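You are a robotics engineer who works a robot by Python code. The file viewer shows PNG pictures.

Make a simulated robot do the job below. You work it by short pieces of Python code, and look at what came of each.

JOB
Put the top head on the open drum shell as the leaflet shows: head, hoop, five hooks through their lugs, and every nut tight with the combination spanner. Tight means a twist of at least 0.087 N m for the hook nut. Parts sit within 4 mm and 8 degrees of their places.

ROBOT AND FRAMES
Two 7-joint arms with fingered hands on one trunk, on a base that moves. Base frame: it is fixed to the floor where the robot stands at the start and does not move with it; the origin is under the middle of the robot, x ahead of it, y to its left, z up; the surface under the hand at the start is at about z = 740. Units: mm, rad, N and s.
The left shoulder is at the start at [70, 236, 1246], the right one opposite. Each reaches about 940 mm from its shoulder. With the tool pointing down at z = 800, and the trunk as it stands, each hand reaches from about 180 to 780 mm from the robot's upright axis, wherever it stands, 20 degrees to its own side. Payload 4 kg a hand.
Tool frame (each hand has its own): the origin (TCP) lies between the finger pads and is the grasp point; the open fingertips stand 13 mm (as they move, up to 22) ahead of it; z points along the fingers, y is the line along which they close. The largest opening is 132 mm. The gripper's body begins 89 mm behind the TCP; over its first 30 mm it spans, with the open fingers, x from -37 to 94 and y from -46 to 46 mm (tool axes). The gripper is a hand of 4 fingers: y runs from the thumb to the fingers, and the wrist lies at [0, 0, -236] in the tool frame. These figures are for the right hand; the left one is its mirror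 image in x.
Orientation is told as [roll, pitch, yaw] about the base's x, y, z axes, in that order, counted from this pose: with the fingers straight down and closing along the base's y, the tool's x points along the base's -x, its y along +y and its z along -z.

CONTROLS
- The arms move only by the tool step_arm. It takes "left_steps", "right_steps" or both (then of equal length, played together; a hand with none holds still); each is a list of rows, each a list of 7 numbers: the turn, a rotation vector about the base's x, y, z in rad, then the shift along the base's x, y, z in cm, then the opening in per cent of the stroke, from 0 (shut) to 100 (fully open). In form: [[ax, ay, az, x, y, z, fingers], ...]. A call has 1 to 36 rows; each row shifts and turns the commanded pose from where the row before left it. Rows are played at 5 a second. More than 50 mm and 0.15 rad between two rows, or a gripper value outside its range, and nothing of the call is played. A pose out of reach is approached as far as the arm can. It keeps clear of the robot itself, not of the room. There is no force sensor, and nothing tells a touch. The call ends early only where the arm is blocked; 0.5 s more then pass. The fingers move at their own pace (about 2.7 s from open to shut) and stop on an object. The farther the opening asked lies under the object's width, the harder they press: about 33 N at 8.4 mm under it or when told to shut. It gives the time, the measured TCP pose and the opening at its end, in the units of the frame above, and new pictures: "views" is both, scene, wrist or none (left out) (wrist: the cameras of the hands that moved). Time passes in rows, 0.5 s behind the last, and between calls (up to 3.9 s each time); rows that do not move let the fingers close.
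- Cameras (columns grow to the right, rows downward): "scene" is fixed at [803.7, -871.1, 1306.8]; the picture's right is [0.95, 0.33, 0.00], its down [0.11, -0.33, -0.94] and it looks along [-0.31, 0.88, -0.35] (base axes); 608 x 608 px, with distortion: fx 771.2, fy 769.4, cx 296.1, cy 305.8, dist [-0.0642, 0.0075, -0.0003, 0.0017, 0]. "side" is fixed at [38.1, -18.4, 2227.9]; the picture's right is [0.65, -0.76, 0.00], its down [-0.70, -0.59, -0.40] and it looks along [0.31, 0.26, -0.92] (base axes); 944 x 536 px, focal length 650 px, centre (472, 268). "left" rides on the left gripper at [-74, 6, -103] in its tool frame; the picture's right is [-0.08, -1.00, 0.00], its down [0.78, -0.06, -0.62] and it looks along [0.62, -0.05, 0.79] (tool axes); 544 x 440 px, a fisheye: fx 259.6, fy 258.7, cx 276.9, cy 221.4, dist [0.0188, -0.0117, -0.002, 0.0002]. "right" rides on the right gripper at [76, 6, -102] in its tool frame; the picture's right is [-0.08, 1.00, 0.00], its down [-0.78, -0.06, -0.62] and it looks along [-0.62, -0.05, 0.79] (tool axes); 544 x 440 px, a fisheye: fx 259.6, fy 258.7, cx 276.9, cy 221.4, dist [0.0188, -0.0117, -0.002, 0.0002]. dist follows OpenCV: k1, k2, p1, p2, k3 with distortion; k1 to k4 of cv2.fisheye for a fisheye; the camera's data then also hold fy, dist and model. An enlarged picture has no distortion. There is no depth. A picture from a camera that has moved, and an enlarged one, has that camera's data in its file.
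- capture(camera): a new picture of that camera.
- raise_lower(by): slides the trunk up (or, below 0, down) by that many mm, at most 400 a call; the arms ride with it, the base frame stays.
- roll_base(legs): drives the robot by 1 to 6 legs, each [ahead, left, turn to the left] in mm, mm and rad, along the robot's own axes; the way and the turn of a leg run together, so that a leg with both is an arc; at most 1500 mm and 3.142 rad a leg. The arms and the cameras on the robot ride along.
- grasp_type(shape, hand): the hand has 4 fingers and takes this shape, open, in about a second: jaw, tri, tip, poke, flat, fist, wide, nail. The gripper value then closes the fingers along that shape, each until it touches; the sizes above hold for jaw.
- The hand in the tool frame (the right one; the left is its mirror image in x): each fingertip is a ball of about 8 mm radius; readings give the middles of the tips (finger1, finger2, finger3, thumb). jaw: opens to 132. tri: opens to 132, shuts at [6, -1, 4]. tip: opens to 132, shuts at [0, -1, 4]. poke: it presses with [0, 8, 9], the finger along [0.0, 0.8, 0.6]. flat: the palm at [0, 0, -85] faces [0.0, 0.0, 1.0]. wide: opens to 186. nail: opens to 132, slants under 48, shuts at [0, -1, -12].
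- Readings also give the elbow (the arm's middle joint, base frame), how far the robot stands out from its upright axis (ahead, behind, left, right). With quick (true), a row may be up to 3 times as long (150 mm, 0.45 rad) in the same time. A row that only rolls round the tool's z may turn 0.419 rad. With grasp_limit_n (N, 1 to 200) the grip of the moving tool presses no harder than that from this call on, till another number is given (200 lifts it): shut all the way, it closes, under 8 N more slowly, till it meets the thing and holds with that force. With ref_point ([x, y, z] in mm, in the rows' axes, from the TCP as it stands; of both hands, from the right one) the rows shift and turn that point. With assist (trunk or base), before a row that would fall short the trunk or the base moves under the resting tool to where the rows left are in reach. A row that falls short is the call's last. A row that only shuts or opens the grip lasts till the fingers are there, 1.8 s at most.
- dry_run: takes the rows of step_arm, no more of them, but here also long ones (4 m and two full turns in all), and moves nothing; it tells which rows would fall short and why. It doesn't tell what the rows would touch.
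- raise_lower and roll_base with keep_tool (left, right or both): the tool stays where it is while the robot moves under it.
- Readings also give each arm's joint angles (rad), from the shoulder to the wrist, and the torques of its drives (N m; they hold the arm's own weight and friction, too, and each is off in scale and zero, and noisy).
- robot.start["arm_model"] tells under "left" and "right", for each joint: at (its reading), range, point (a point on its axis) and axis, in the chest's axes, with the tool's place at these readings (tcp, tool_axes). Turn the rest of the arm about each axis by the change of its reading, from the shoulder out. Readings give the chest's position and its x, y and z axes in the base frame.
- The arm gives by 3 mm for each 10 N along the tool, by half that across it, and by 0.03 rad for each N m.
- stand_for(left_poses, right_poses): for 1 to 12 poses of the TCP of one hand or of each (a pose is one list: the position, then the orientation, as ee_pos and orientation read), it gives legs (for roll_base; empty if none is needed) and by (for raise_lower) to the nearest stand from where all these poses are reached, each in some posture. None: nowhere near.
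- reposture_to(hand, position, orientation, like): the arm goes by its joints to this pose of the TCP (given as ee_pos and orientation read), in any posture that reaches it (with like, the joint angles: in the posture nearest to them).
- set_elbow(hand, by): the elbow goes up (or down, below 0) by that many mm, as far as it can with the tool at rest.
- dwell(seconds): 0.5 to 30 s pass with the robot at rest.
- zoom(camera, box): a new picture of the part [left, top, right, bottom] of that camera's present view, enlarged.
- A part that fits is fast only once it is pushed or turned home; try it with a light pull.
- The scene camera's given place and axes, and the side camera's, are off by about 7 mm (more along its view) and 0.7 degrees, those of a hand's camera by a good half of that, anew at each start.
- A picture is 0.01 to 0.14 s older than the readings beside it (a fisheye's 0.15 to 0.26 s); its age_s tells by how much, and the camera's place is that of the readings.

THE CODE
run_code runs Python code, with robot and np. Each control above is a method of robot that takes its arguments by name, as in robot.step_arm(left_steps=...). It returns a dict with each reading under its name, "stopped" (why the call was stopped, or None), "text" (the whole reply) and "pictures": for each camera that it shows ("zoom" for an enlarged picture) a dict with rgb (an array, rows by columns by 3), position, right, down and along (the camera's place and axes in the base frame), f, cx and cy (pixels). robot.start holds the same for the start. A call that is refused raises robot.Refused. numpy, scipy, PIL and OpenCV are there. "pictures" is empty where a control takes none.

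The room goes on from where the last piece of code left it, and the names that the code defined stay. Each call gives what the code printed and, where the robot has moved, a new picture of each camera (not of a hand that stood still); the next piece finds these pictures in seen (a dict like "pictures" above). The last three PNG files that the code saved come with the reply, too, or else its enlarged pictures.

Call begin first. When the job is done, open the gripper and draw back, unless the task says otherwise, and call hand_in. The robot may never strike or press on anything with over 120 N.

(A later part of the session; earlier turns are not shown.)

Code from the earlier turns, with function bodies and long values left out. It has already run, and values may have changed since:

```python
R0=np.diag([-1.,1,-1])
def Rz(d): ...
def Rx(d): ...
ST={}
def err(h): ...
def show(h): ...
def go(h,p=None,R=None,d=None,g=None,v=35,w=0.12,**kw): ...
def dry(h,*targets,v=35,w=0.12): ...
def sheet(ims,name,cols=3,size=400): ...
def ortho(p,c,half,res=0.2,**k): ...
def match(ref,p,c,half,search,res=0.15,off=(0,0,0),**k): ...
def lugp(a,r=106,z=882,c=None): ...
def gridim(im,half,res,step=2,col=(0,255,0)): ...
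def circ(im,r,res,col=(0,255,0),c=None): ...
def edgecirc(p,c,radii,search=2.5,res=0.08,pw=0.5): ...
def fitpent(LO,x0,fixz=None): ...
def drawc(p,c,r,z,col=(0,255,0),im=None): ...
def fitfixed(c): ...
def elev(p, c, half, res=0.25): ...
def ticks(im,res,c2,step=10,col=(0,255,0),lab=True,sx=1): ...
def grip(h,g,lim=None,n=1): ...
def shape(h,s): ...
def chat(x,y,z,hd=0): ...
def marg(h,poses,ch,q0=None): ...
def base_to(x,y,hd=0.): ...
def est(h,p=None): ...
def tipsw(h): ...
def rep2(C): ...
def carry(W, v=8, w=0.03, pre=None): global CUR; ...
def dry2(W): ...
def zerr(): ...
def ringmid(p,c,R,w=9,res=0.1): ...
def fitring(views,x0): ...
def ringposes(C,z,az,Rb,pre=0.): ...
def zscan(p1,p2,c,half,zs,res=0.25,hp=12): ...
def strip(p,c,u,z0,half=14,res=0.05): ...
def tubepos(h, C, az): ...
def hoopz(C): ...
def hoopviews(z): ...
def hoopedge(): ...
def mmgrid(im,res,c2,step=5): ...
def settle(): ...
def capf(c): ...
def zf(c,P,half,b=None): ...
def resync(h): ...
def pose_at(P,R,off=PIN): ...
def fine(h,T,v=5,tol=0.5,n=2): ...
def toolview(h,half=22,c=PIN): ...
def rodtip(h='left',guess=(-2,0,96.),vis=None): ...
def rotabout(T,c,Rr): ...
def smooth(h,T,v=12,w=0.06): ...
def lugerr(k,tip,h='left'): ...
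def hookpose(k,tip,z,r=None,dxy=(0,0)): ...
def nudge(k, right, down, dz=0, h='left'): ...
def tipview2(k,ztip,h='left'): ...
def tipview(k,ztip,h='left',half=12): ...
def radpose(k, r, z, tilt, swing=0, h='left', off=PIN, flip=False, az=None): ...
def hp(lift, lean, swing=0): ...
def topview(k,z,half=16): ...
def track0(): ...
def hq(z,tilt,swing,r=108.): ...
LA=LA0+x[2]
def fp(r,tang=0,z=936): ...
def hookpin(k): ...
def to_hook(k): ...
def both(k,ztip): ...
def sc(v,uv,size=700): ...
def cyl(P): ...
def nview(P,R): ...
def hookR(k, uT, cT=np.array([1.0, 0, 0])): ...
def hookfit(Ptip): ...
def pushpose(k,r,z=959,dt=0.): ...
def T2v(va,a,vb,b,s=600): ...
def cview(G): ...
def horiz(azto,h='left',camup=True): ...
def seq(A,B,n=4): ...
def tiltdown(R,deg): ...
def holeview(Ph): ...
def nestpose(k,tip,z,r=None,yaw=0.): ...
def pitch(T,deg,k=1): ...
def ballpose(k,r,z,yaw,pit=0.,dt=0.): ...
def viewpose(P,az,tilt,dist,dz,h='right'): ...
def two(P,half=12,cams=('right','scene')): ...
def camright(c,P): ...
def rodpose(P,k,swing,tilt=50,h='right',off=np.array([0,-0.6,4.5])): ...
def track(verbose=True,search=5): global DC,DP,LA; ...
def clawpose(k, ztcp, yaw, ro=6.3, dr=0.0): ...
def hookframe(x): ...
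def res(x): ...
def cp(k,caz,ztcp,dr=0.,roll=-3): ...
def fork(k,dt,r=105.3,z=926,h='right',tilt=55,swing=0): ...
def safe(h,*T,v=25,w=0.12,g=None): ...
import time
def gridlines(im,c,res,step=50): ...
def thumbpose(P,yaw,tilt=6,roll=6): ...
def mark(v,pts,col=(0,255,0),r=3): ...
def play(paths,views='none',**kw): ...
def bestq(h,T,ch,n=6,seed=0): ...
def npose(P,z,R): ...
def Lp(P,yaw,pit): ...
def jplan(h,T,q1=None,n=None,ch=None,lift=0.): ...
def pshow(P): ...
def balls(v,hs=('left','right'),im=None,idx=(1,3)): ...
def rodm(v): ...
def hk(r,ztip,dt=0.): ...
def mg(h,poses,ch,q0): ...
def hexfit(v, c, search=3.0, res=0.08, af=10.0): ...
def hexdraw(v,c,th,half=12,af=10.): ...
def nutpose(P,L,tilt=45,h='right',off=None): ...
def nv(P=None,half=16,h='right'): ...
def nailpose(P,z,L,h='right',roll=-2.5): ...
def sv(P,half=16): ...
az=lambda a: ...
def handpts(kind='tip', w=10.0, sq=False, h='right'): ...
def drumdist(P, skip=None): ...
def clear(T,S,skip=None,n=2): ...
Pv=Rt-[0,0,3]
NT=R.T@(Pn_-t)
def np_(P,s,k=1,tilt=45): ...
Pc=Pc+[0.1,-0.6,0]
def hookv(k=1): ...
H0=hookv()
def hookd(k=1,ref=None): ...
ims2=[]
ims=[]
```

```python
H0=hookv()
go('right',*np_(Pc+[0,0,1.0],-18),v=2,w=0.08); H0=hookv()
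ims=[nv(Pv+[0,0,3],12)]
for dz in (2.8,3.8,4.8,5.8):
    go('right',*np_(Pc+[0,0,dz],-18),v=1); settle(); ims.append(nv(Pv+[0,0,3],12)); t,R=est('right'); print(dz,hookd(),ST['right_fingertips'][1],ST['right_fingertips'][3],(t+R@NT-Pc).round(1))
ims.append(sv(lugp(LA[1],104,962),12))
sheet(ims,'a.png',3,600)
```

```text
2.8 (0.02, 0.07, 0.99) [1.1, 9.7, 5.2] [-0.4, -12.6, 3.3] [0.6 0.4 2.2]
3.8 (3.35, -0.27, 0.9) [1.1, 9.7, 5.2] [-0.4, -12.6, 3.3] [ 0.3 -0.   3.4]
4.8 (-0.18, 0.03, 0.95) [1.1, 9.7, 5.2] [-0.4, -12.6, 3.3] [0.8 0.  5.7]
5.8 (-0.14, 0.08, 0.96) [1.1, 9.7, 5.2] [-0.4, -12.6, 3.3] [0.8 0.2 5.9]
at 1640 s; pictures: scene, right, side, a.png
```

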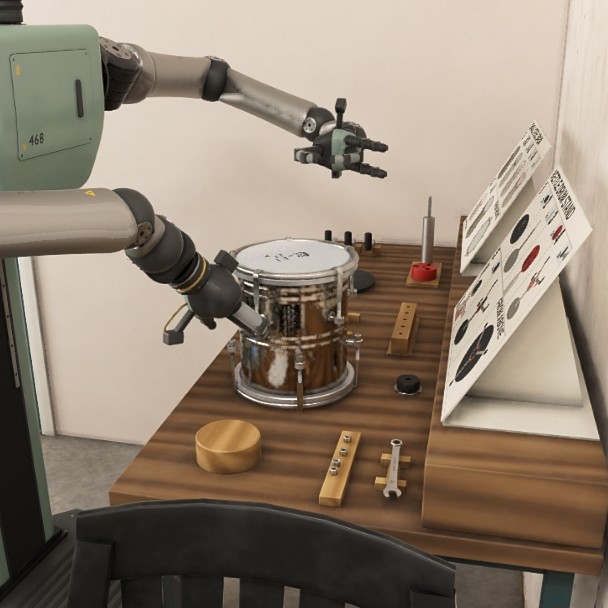

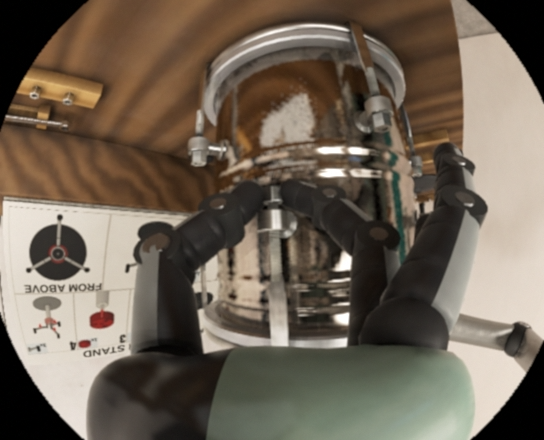

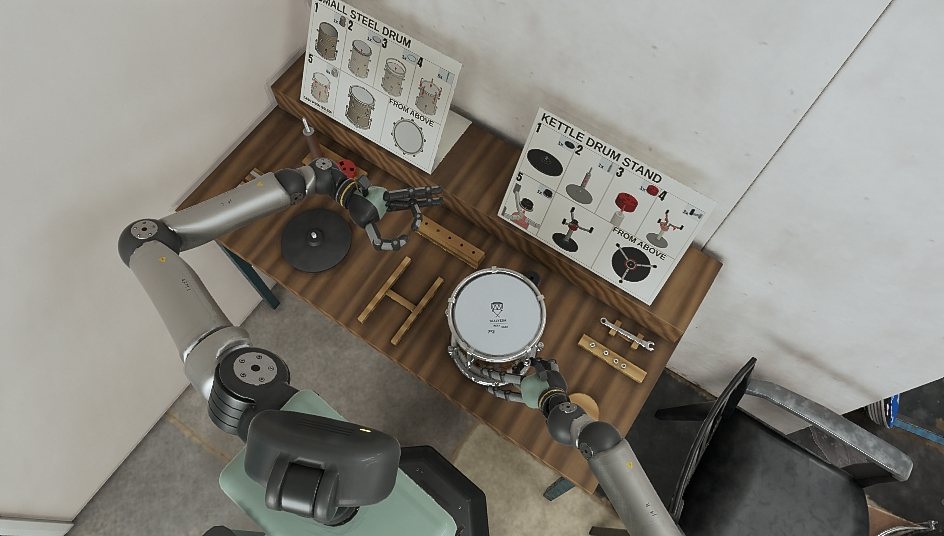

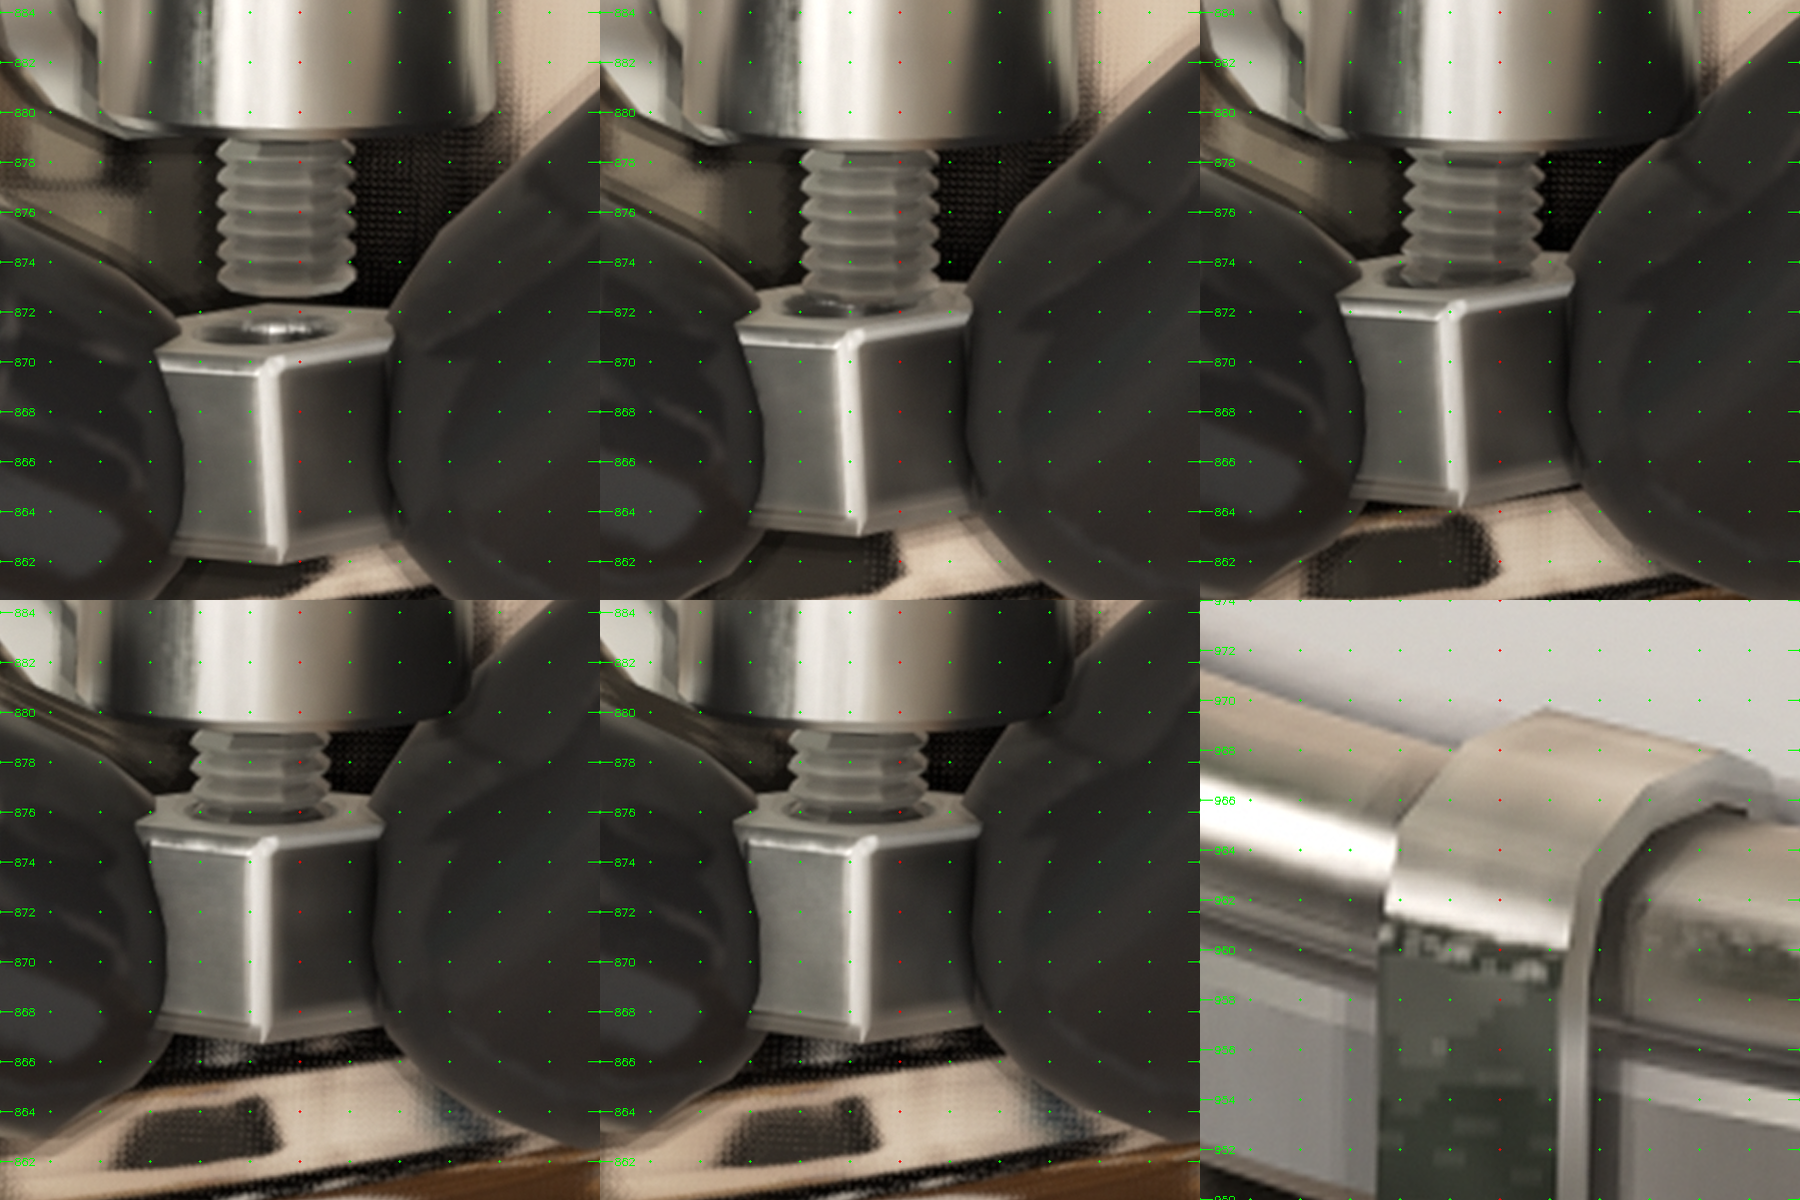

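```python
ims=[]
def st(tag): 
    settle(); t,R=est('right'); print(tag,ST['right_fingertips'][1],ST['right_fingertips'][3],(t+R@NT-Pc).round(1),err('right')[1].round(2)); ims.append(nv(Pv+[0,0,3],12))
go('right',*np_(Pc+[0,0,5.8],3),v=2,w=0.06); st('s3')
go('right',*np_(Pc+[0,0,5.8],24),v=2,w=0.06); st('s24')
go('right',*np_(Pc+[0,0,4.6],24),v=1); st('pull1')
go('right',*np_(Pc+[0,0,3.6],24),v=1); st('pull2')
sheet(ims,'a.png',2,700); track()
```

```text
s3 [1.1, 9.7, 5.2] [-0.4, -12.6, 3.3] [ 0.6 -0.7  5.8] [ 0.09  0.36 -0.07]
s24 [1.1, 9.7, 5.2] [-0.4, -12.6, 3.3] [1.1 0.5 6.4] [ 0.06  0.43 -0.  ]
pull1 [1.1, 9.7, 5.2] [-0.4, -12.6, 3.3] [1.2 0.1 6.5] [0.   0.42 0.17]
pull2 [1.1, 9.7, 5.2] [-0.4, -12.6, 3.3] [ 0.5 -0.3  4.4] [0.   0.42 0.17]
drum [416.23  229.02    0.515] change [-0.038  0.037  0.01 ] res 0.06 [0.8, 0.72, 0.83]
at 1648 s; pictures: scene, right, side, a.png
```

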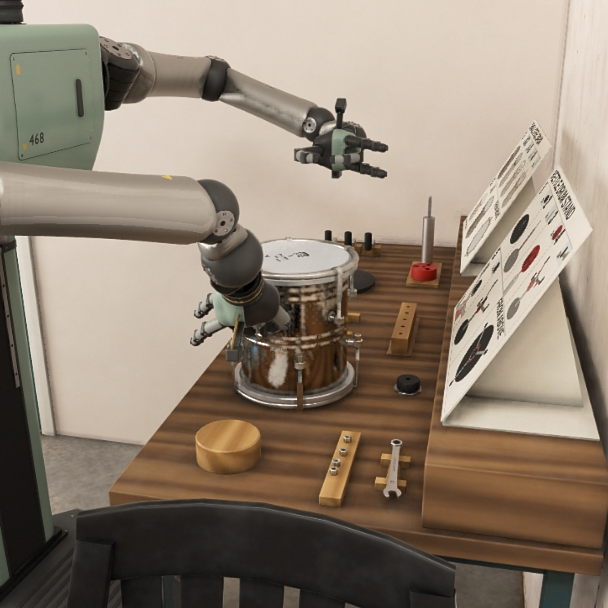

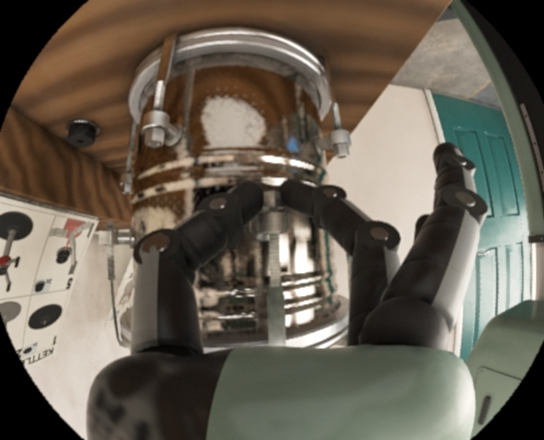

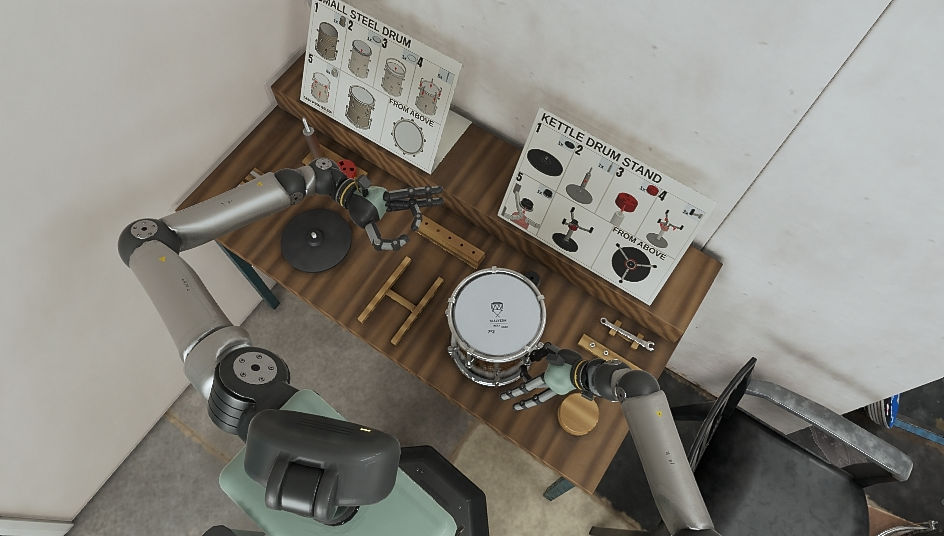

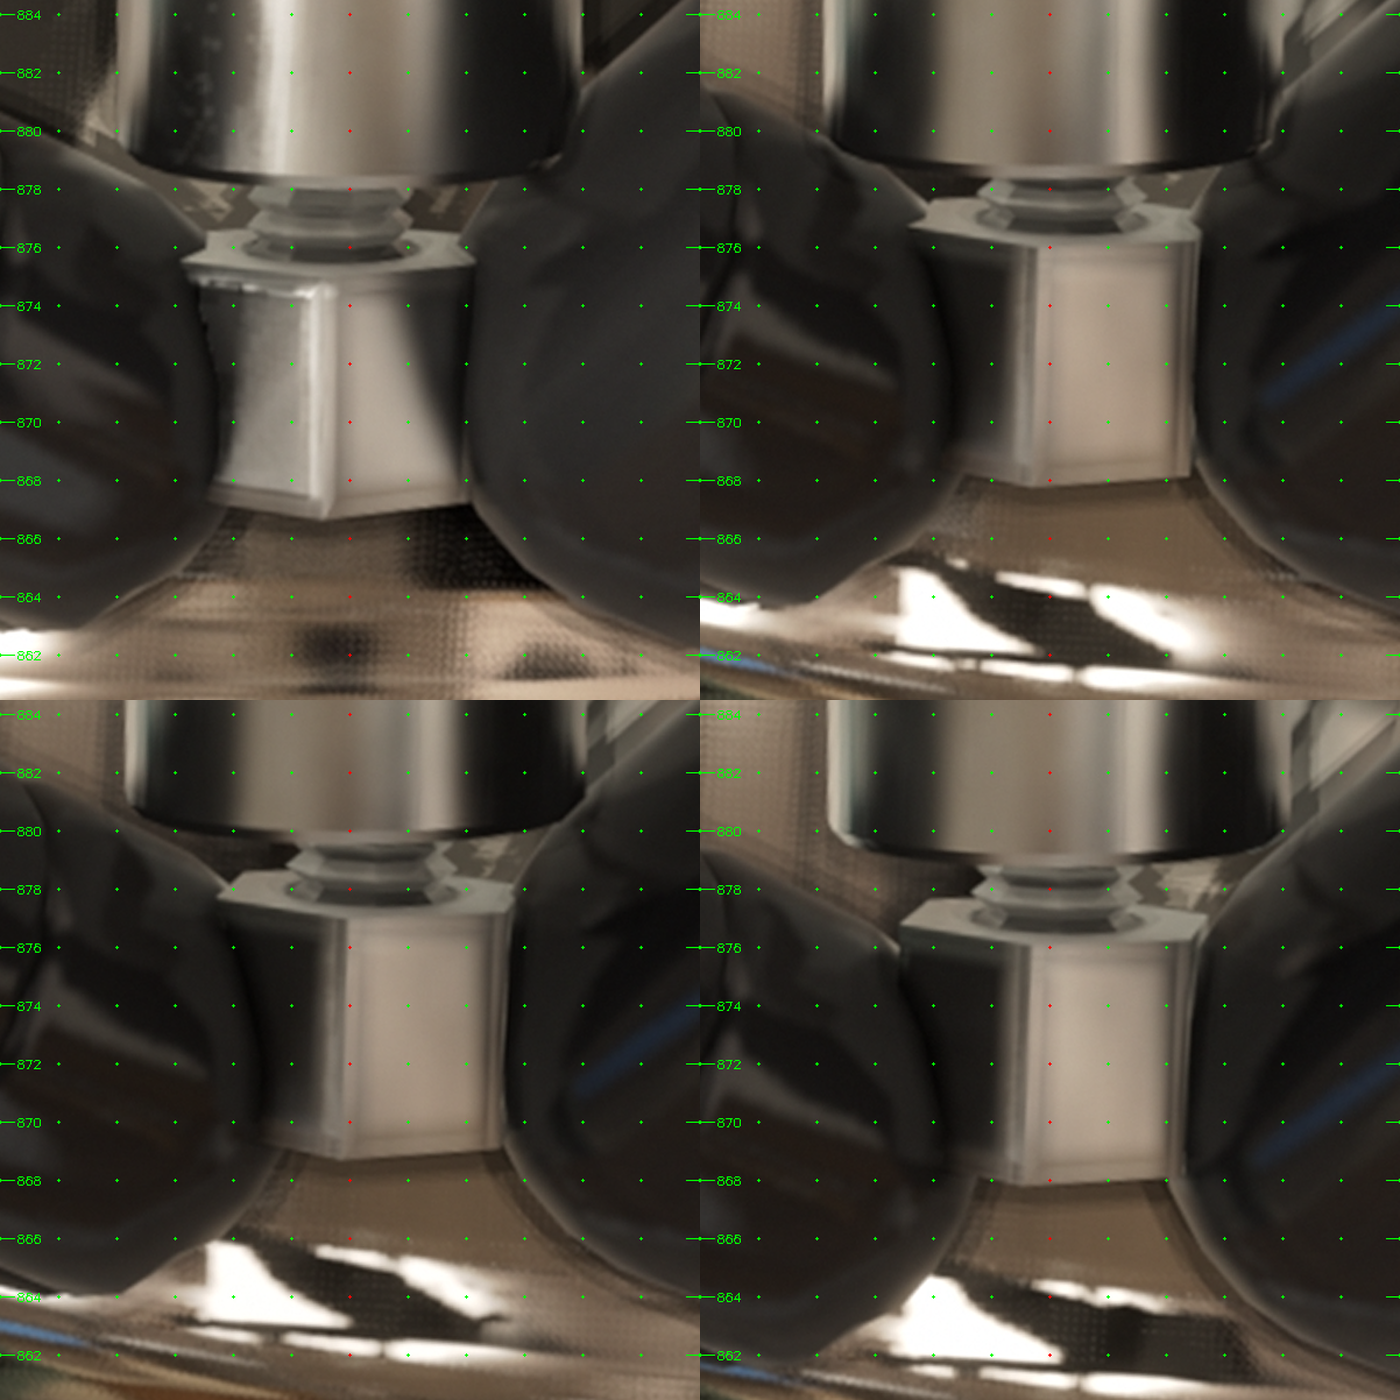

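```python
ims=[]
go('right',*np_(Pc+[0,0,4.2],15),v=2,w=0.08) if False else None
grip('right',10,3,n=2); st('open')
go('right',*np_(Pc+[0,0,4.2],0),v=2,w=0.1); st('s0')
go('right',*np_(Pc+[0,0,4.2],-18),v=2,w=0.1); st('s-18')
sheet(ims,'a.png',3,600)
```

```text
open [0.1, 13.8, 4.2] [-0.2, -15.8, 3.3] [ 0.6 -0.2  4.1] [0.02 0.34 0.03]
s0 [0.1, 13.8, 4.2] [0.8, -16.3, 3.6] [ 1.2 -0.2  4.1] [-0.2  -0.    0.05]
s-18 [0.1, 13.8, 4.2] [0.8, -16.3, 3.6] [ 1.1 -0.3  4.9] [-0.37 -0.03  0.24]
at 1654 s; pictures: scene, right, side, a.png
```

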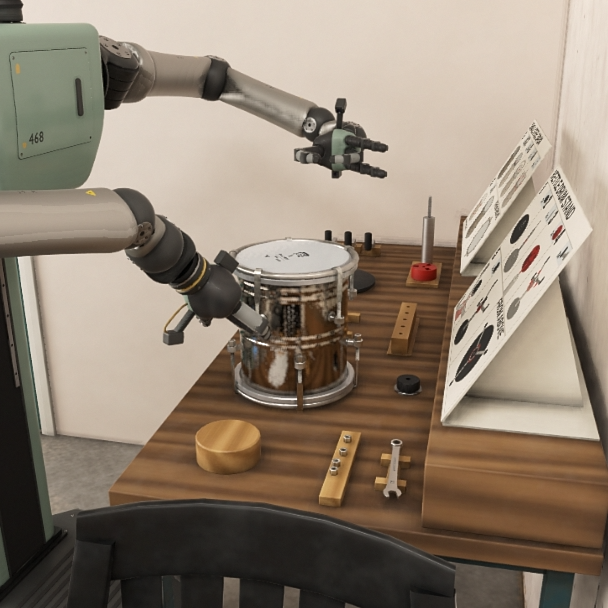

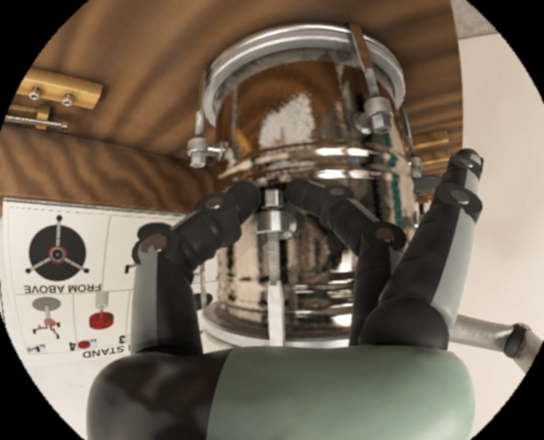

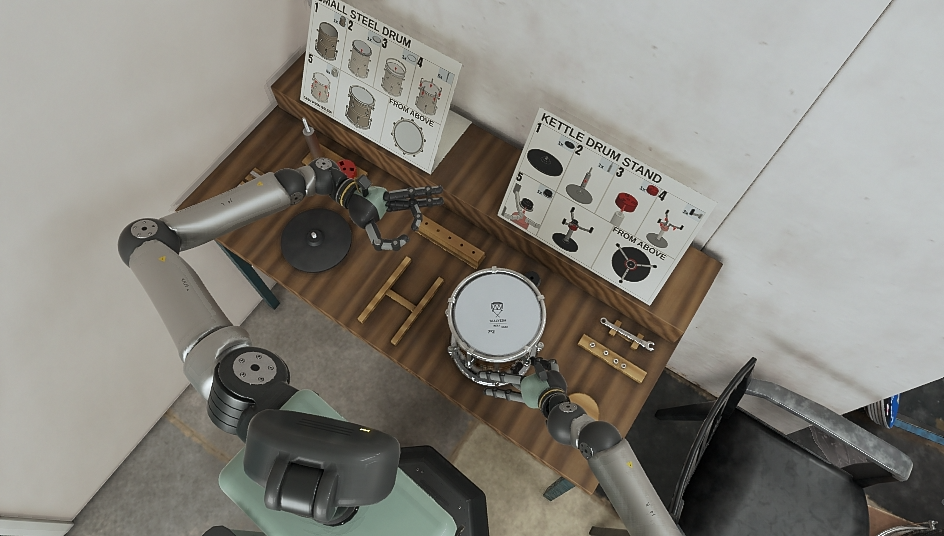

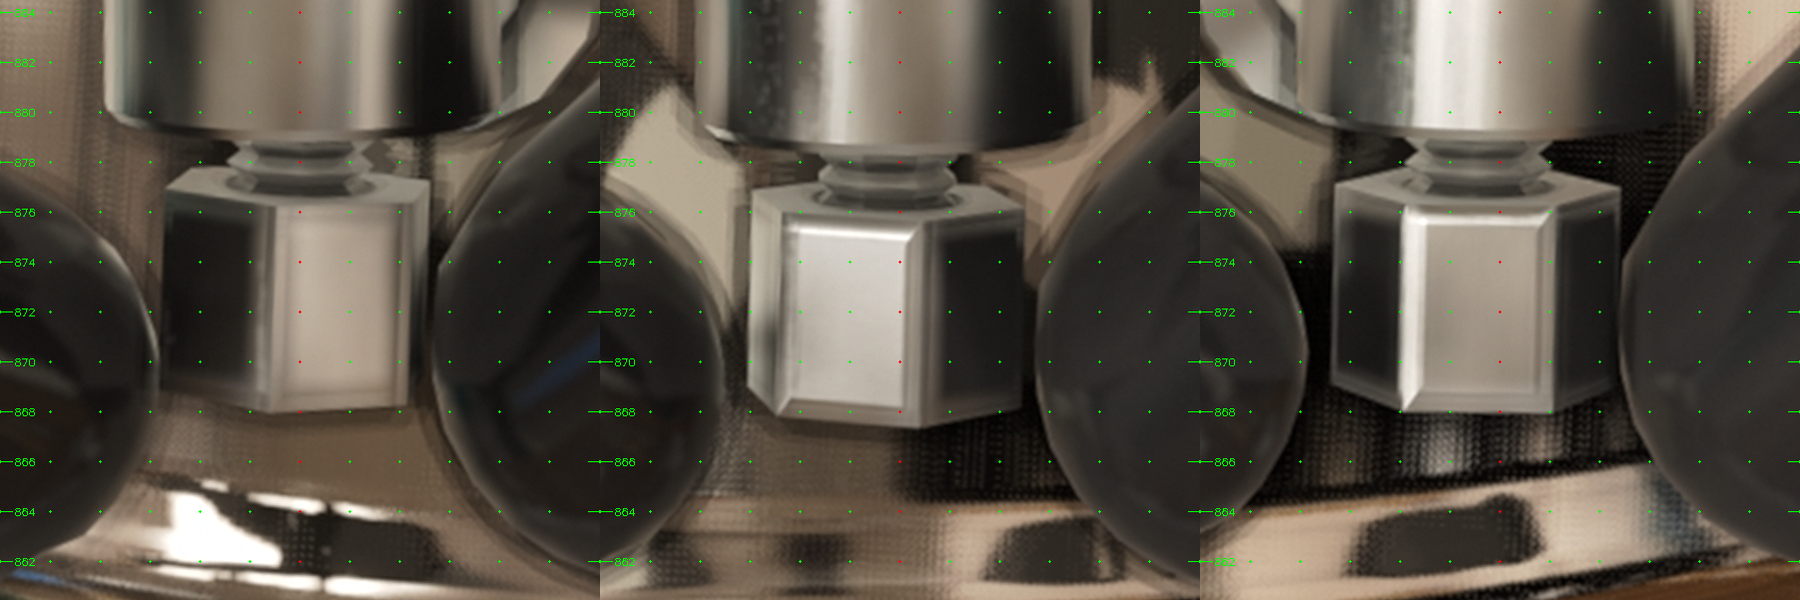

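```python
def stroke(P,k=1,s0=-18,s1=24,go_=11,gc=4,lim=4,h='right',posef=None,back=True):
    f=posef or (lambda s: np_(P,s,k))
    rows=[(*f(s0),gc)]*3+[(*f(s),gc) for s in np.linspace(s0,s1,9)[1:]]+[(*f(s1),gc)]+[(*f(s1),go_)]*2
    if back: rows+=[(*f(s),go_) for s in np.linspace(s1,s0,7)[1:]]
    return play({h:rows},grasp_limit_n=lim)
Pc=Pc+[-0.3,0.2,0]
ims=[]; t0=time.time(); T0=ST['time_s']
grip('right',11,4); go('right',*np_(Pc+[0,0,5.3],-18),v=1); st('start')
for i in range(5):
    stroke(Pc+[0,0,5.3]); st(i)
sheet(ims,'a.png',3,600); track(); print(time.time()-t0,ST['time_s']-T0)
```

```text
start [-0.4, 15.3, 5.0] [0.4, -17.4, 4.3] [ 0.7 -0.2  4.9] [-0.37 -0.03  0.24]
0 [0.0, 15.5, 5.5] [0.6, -17.2, 2.9] [ 1.8 -0.2  6.8] [0.   0.28 0.23]
1 [-0.3, 14.9, 5.2] [-0.1, -15.0, 3.4] [ 1.  -0.5  5.1] [0.04 0.12 0.28]
2 [0.6, 14.6, 6.6] [-0.5, -17.8, 3.5] [ 0.8 -0.5  5.6] [-0.11  0.2  -0.01]
3 [0.4, 16.1, 4.8] [-0.5, -17.8, 3.5] [ 0.7 -0.6  5.5] [-0.09  0.    0.17]
4 [-0.5, 15.6, 5.9] [-0.5, -17.8, 3.5] [2.6 0.1 5.6] [0.1  0.22 0.28]
drum [416.251 228.967   0.479] change [ 0.021 -0.052 -0.036] res 0.02 [0.79, 0.31, 0.92]
75.56340622901917 32.59999999999991
at 1686 s; pictures: scene, side, a.png
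```

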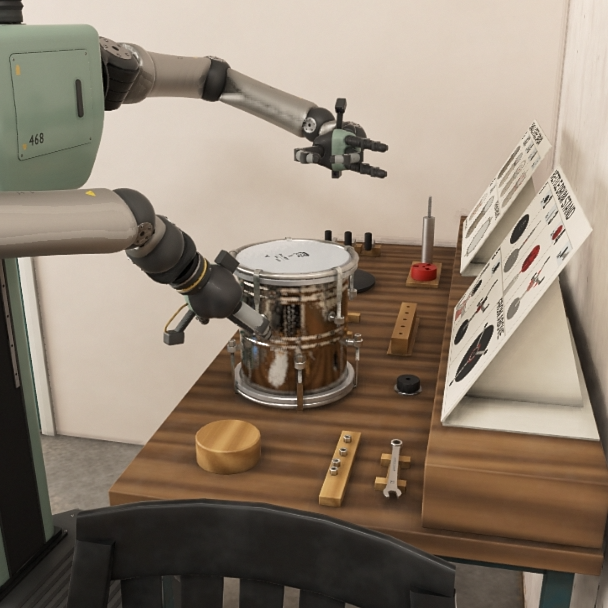

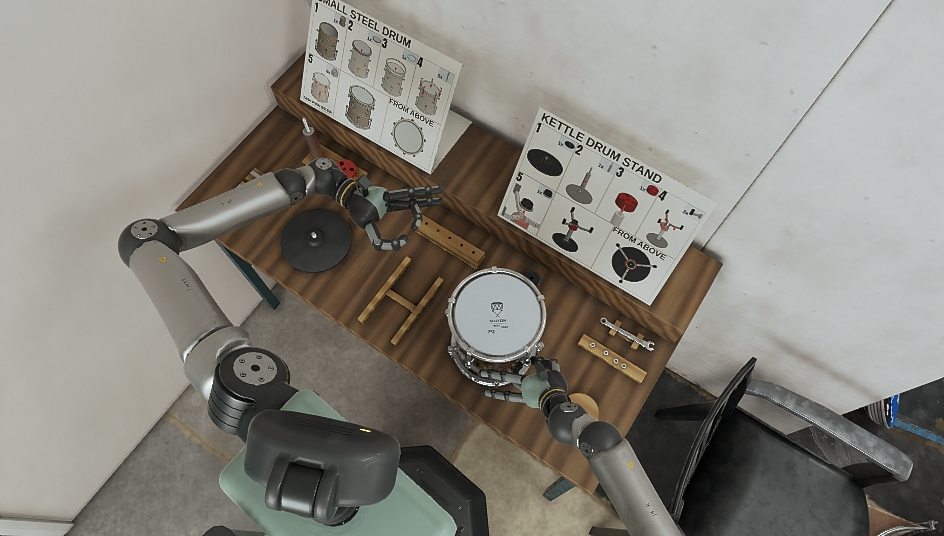

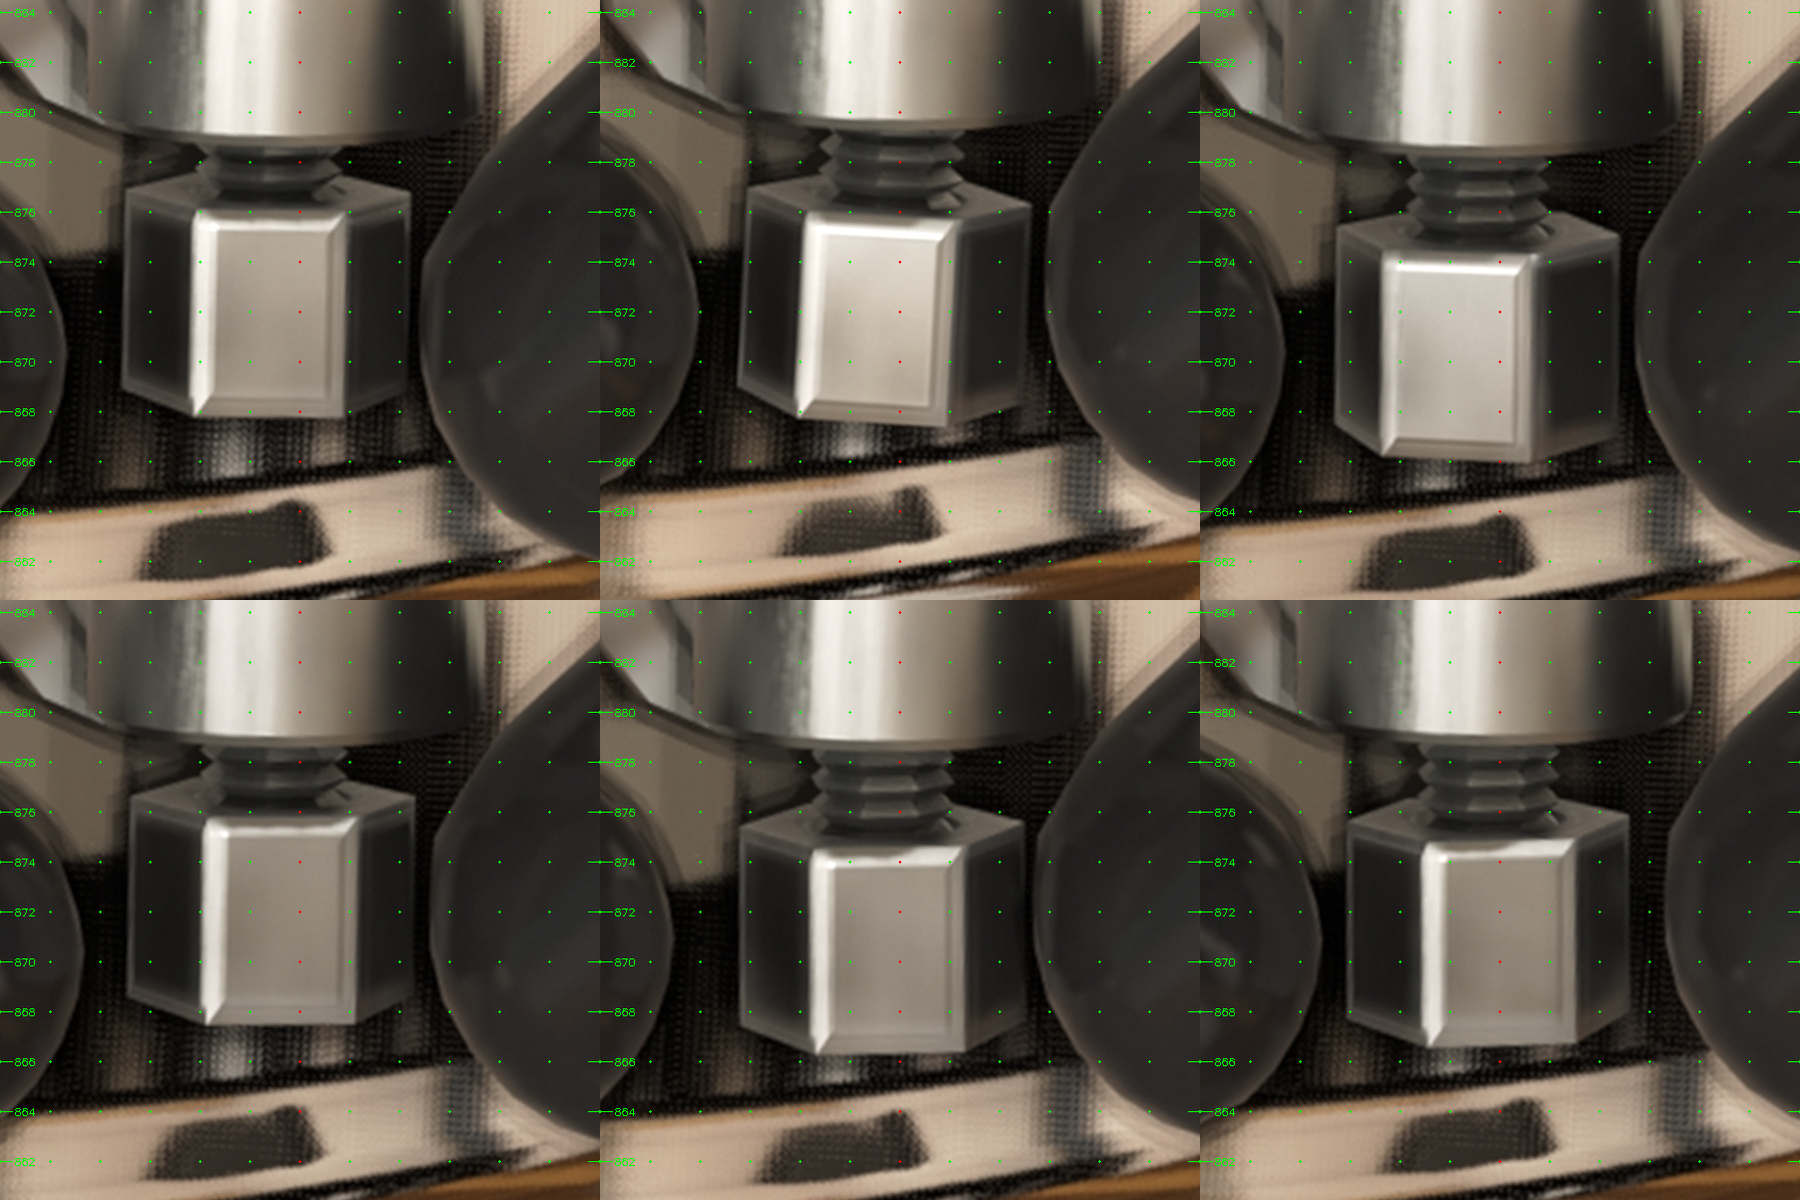

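```python
ims=[]; P_=Pc+[-0.3,0.2,5.6]
grip('right',11,4); go('right',*np_(P_,-22),v=1,w=0.08); st('start')
grip('right',5,5,n=3); st('closed')
go('right',*np_(P_,0),v=2,w=0.07); st('s0')
go('right',*np_(P_,31),v=2,w=0.07); st('s31')
grip('right',10,n=2); st('open')
go('right',*np_(P_,-22),v=2,w=0.12); st('back')
sheet(ims,'a.png',3,600); track()
```

```text
start [-0.5, 15.6, 5.9] [-0.5, -17.8, 3.5] [ 1.6 -0.1  5.7] [-0.12  0.27 -0.  ]
closed [0.3, 11.2, 4.6] [0.1, -14.0, 3.3] [ 1.6 -0.2  5.6] [-0.12  0.27 -0.  ]
s0 [-0.3, 10.5, 5.4] [0.0, -13.3, 2.4] [2.  2.1 5.9] [-0.25  0.05  0.24]
s31 [0.6, 11.9, 5.3] [0.3, -13.0, 2.8] [ 1.6 -0.2  5.7] [-0.25 -0.05  0.1 ]
open [0.8, 14.5, 5.8] [0.2, -14.7, 2.4] [ 1.8 -0.6  4.9] [-0.2  -0.03  0.22]
back [0.8, 14.5, 5.8] [0.0, -16.0, 3.7] [1.2 0.9 6.5] [-0.24  0.3   0.01]
drum [416.243 228.985   0.496] change [-0.008  0.017  0.017] res 0.02 [0.8, 0.19, 0.93]
at 1699 s; pictures: scene, right, side, a.png
```

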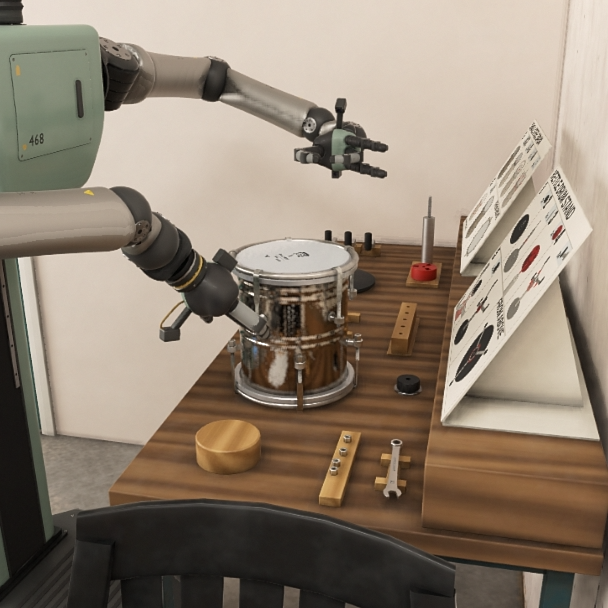

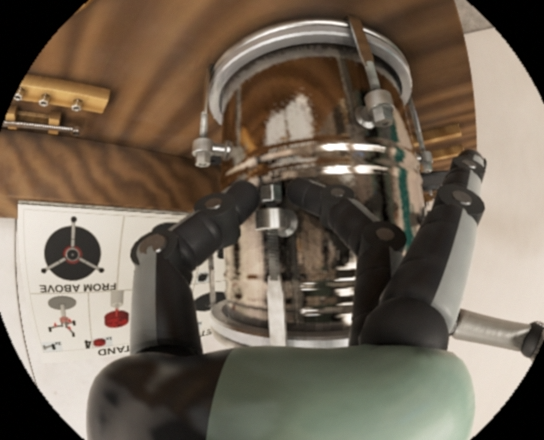

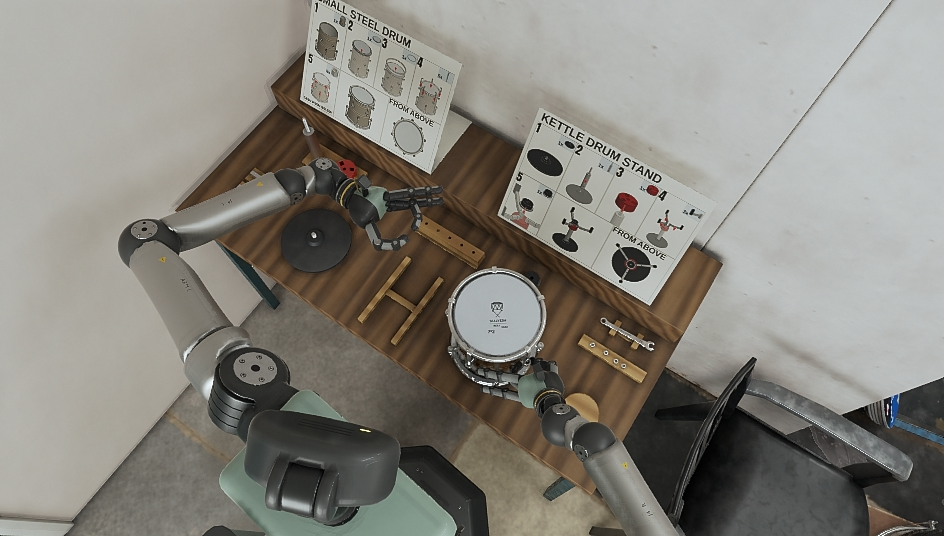

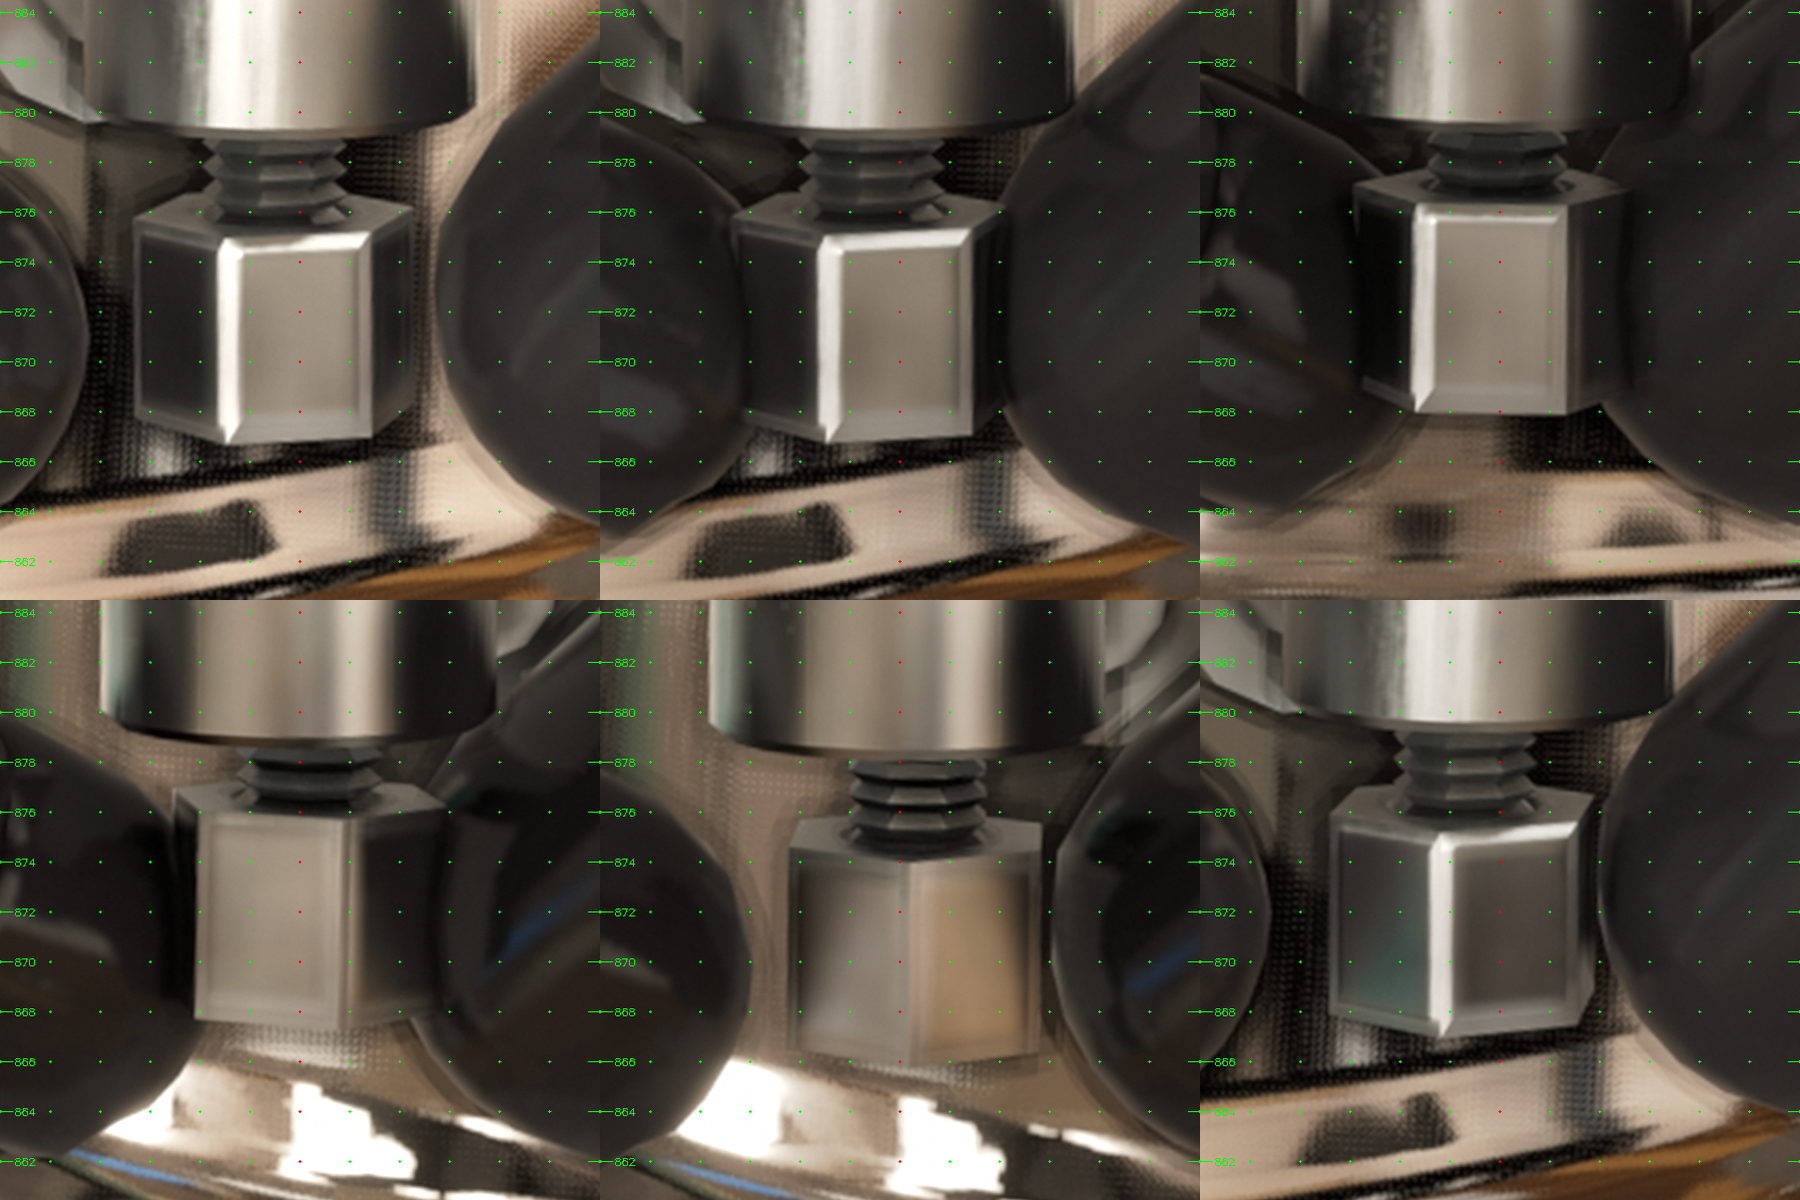

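```python
grip('left',12,5)
T=[Lp([400,420,1080],268,55),Lp([420,400,1080],250,25),Lp([440,380,1080],210,5),Lp([450,340,1080],160,0),Lp([440,280,1070],110,0),Lp([410,190,1050],78,0)]
safe('left',*T,v=30,w=0.12)
def clawhold(k,z,r=98.3,dt=0.,h='left',flip=True):
    R=Rz(LA[k]+(180 if flip else 0))@R0@Rx(-2.5); p=lugp(LA[k],r,0)+dt*(Rz(LA[k])@np.array([0,1.,0]))-R@np.array([0,-1.2,-3.]); p[2]=z; return (p,R)
print(dry('left',clawhold(1,990),clawhold(1,963)))
safe('left',clawhold(1,1000),clawhold(1,975),v=15); show('left')
c=lugp(LA[1],98.3,966.7); v=zf('left',c,25); u=az(LA[1]); w=az(LA[1]+90)
sheet([ticks(ortho(v,c,16,0.05,ex=-w,ey=-u),0.05,0,2,lab=False),zf('scene',c+[0,0,10],90)],'a.png',2,700)
```

```text
every row is in reach
left fingertips at the last pose, as now bent (base frame): [[298.0, 176.0, 979.0], [379.0, 136.0, 974.0], [290.0, 131.0, 979.0], [412.0, 129.0, 974.0]]
left pos [394.5 131.  973.9] ori [ 2.406 -0.229 78.151] w 16.6 err [-0.75  -1.943 -1.1  ] [ 0.205 -0.138 -0.294] q [ 2.159  0.017 -2.133  1.714 -0.955  0.546 -0.093]
at 1714 s; pictures: scene, left, side, a.png
```

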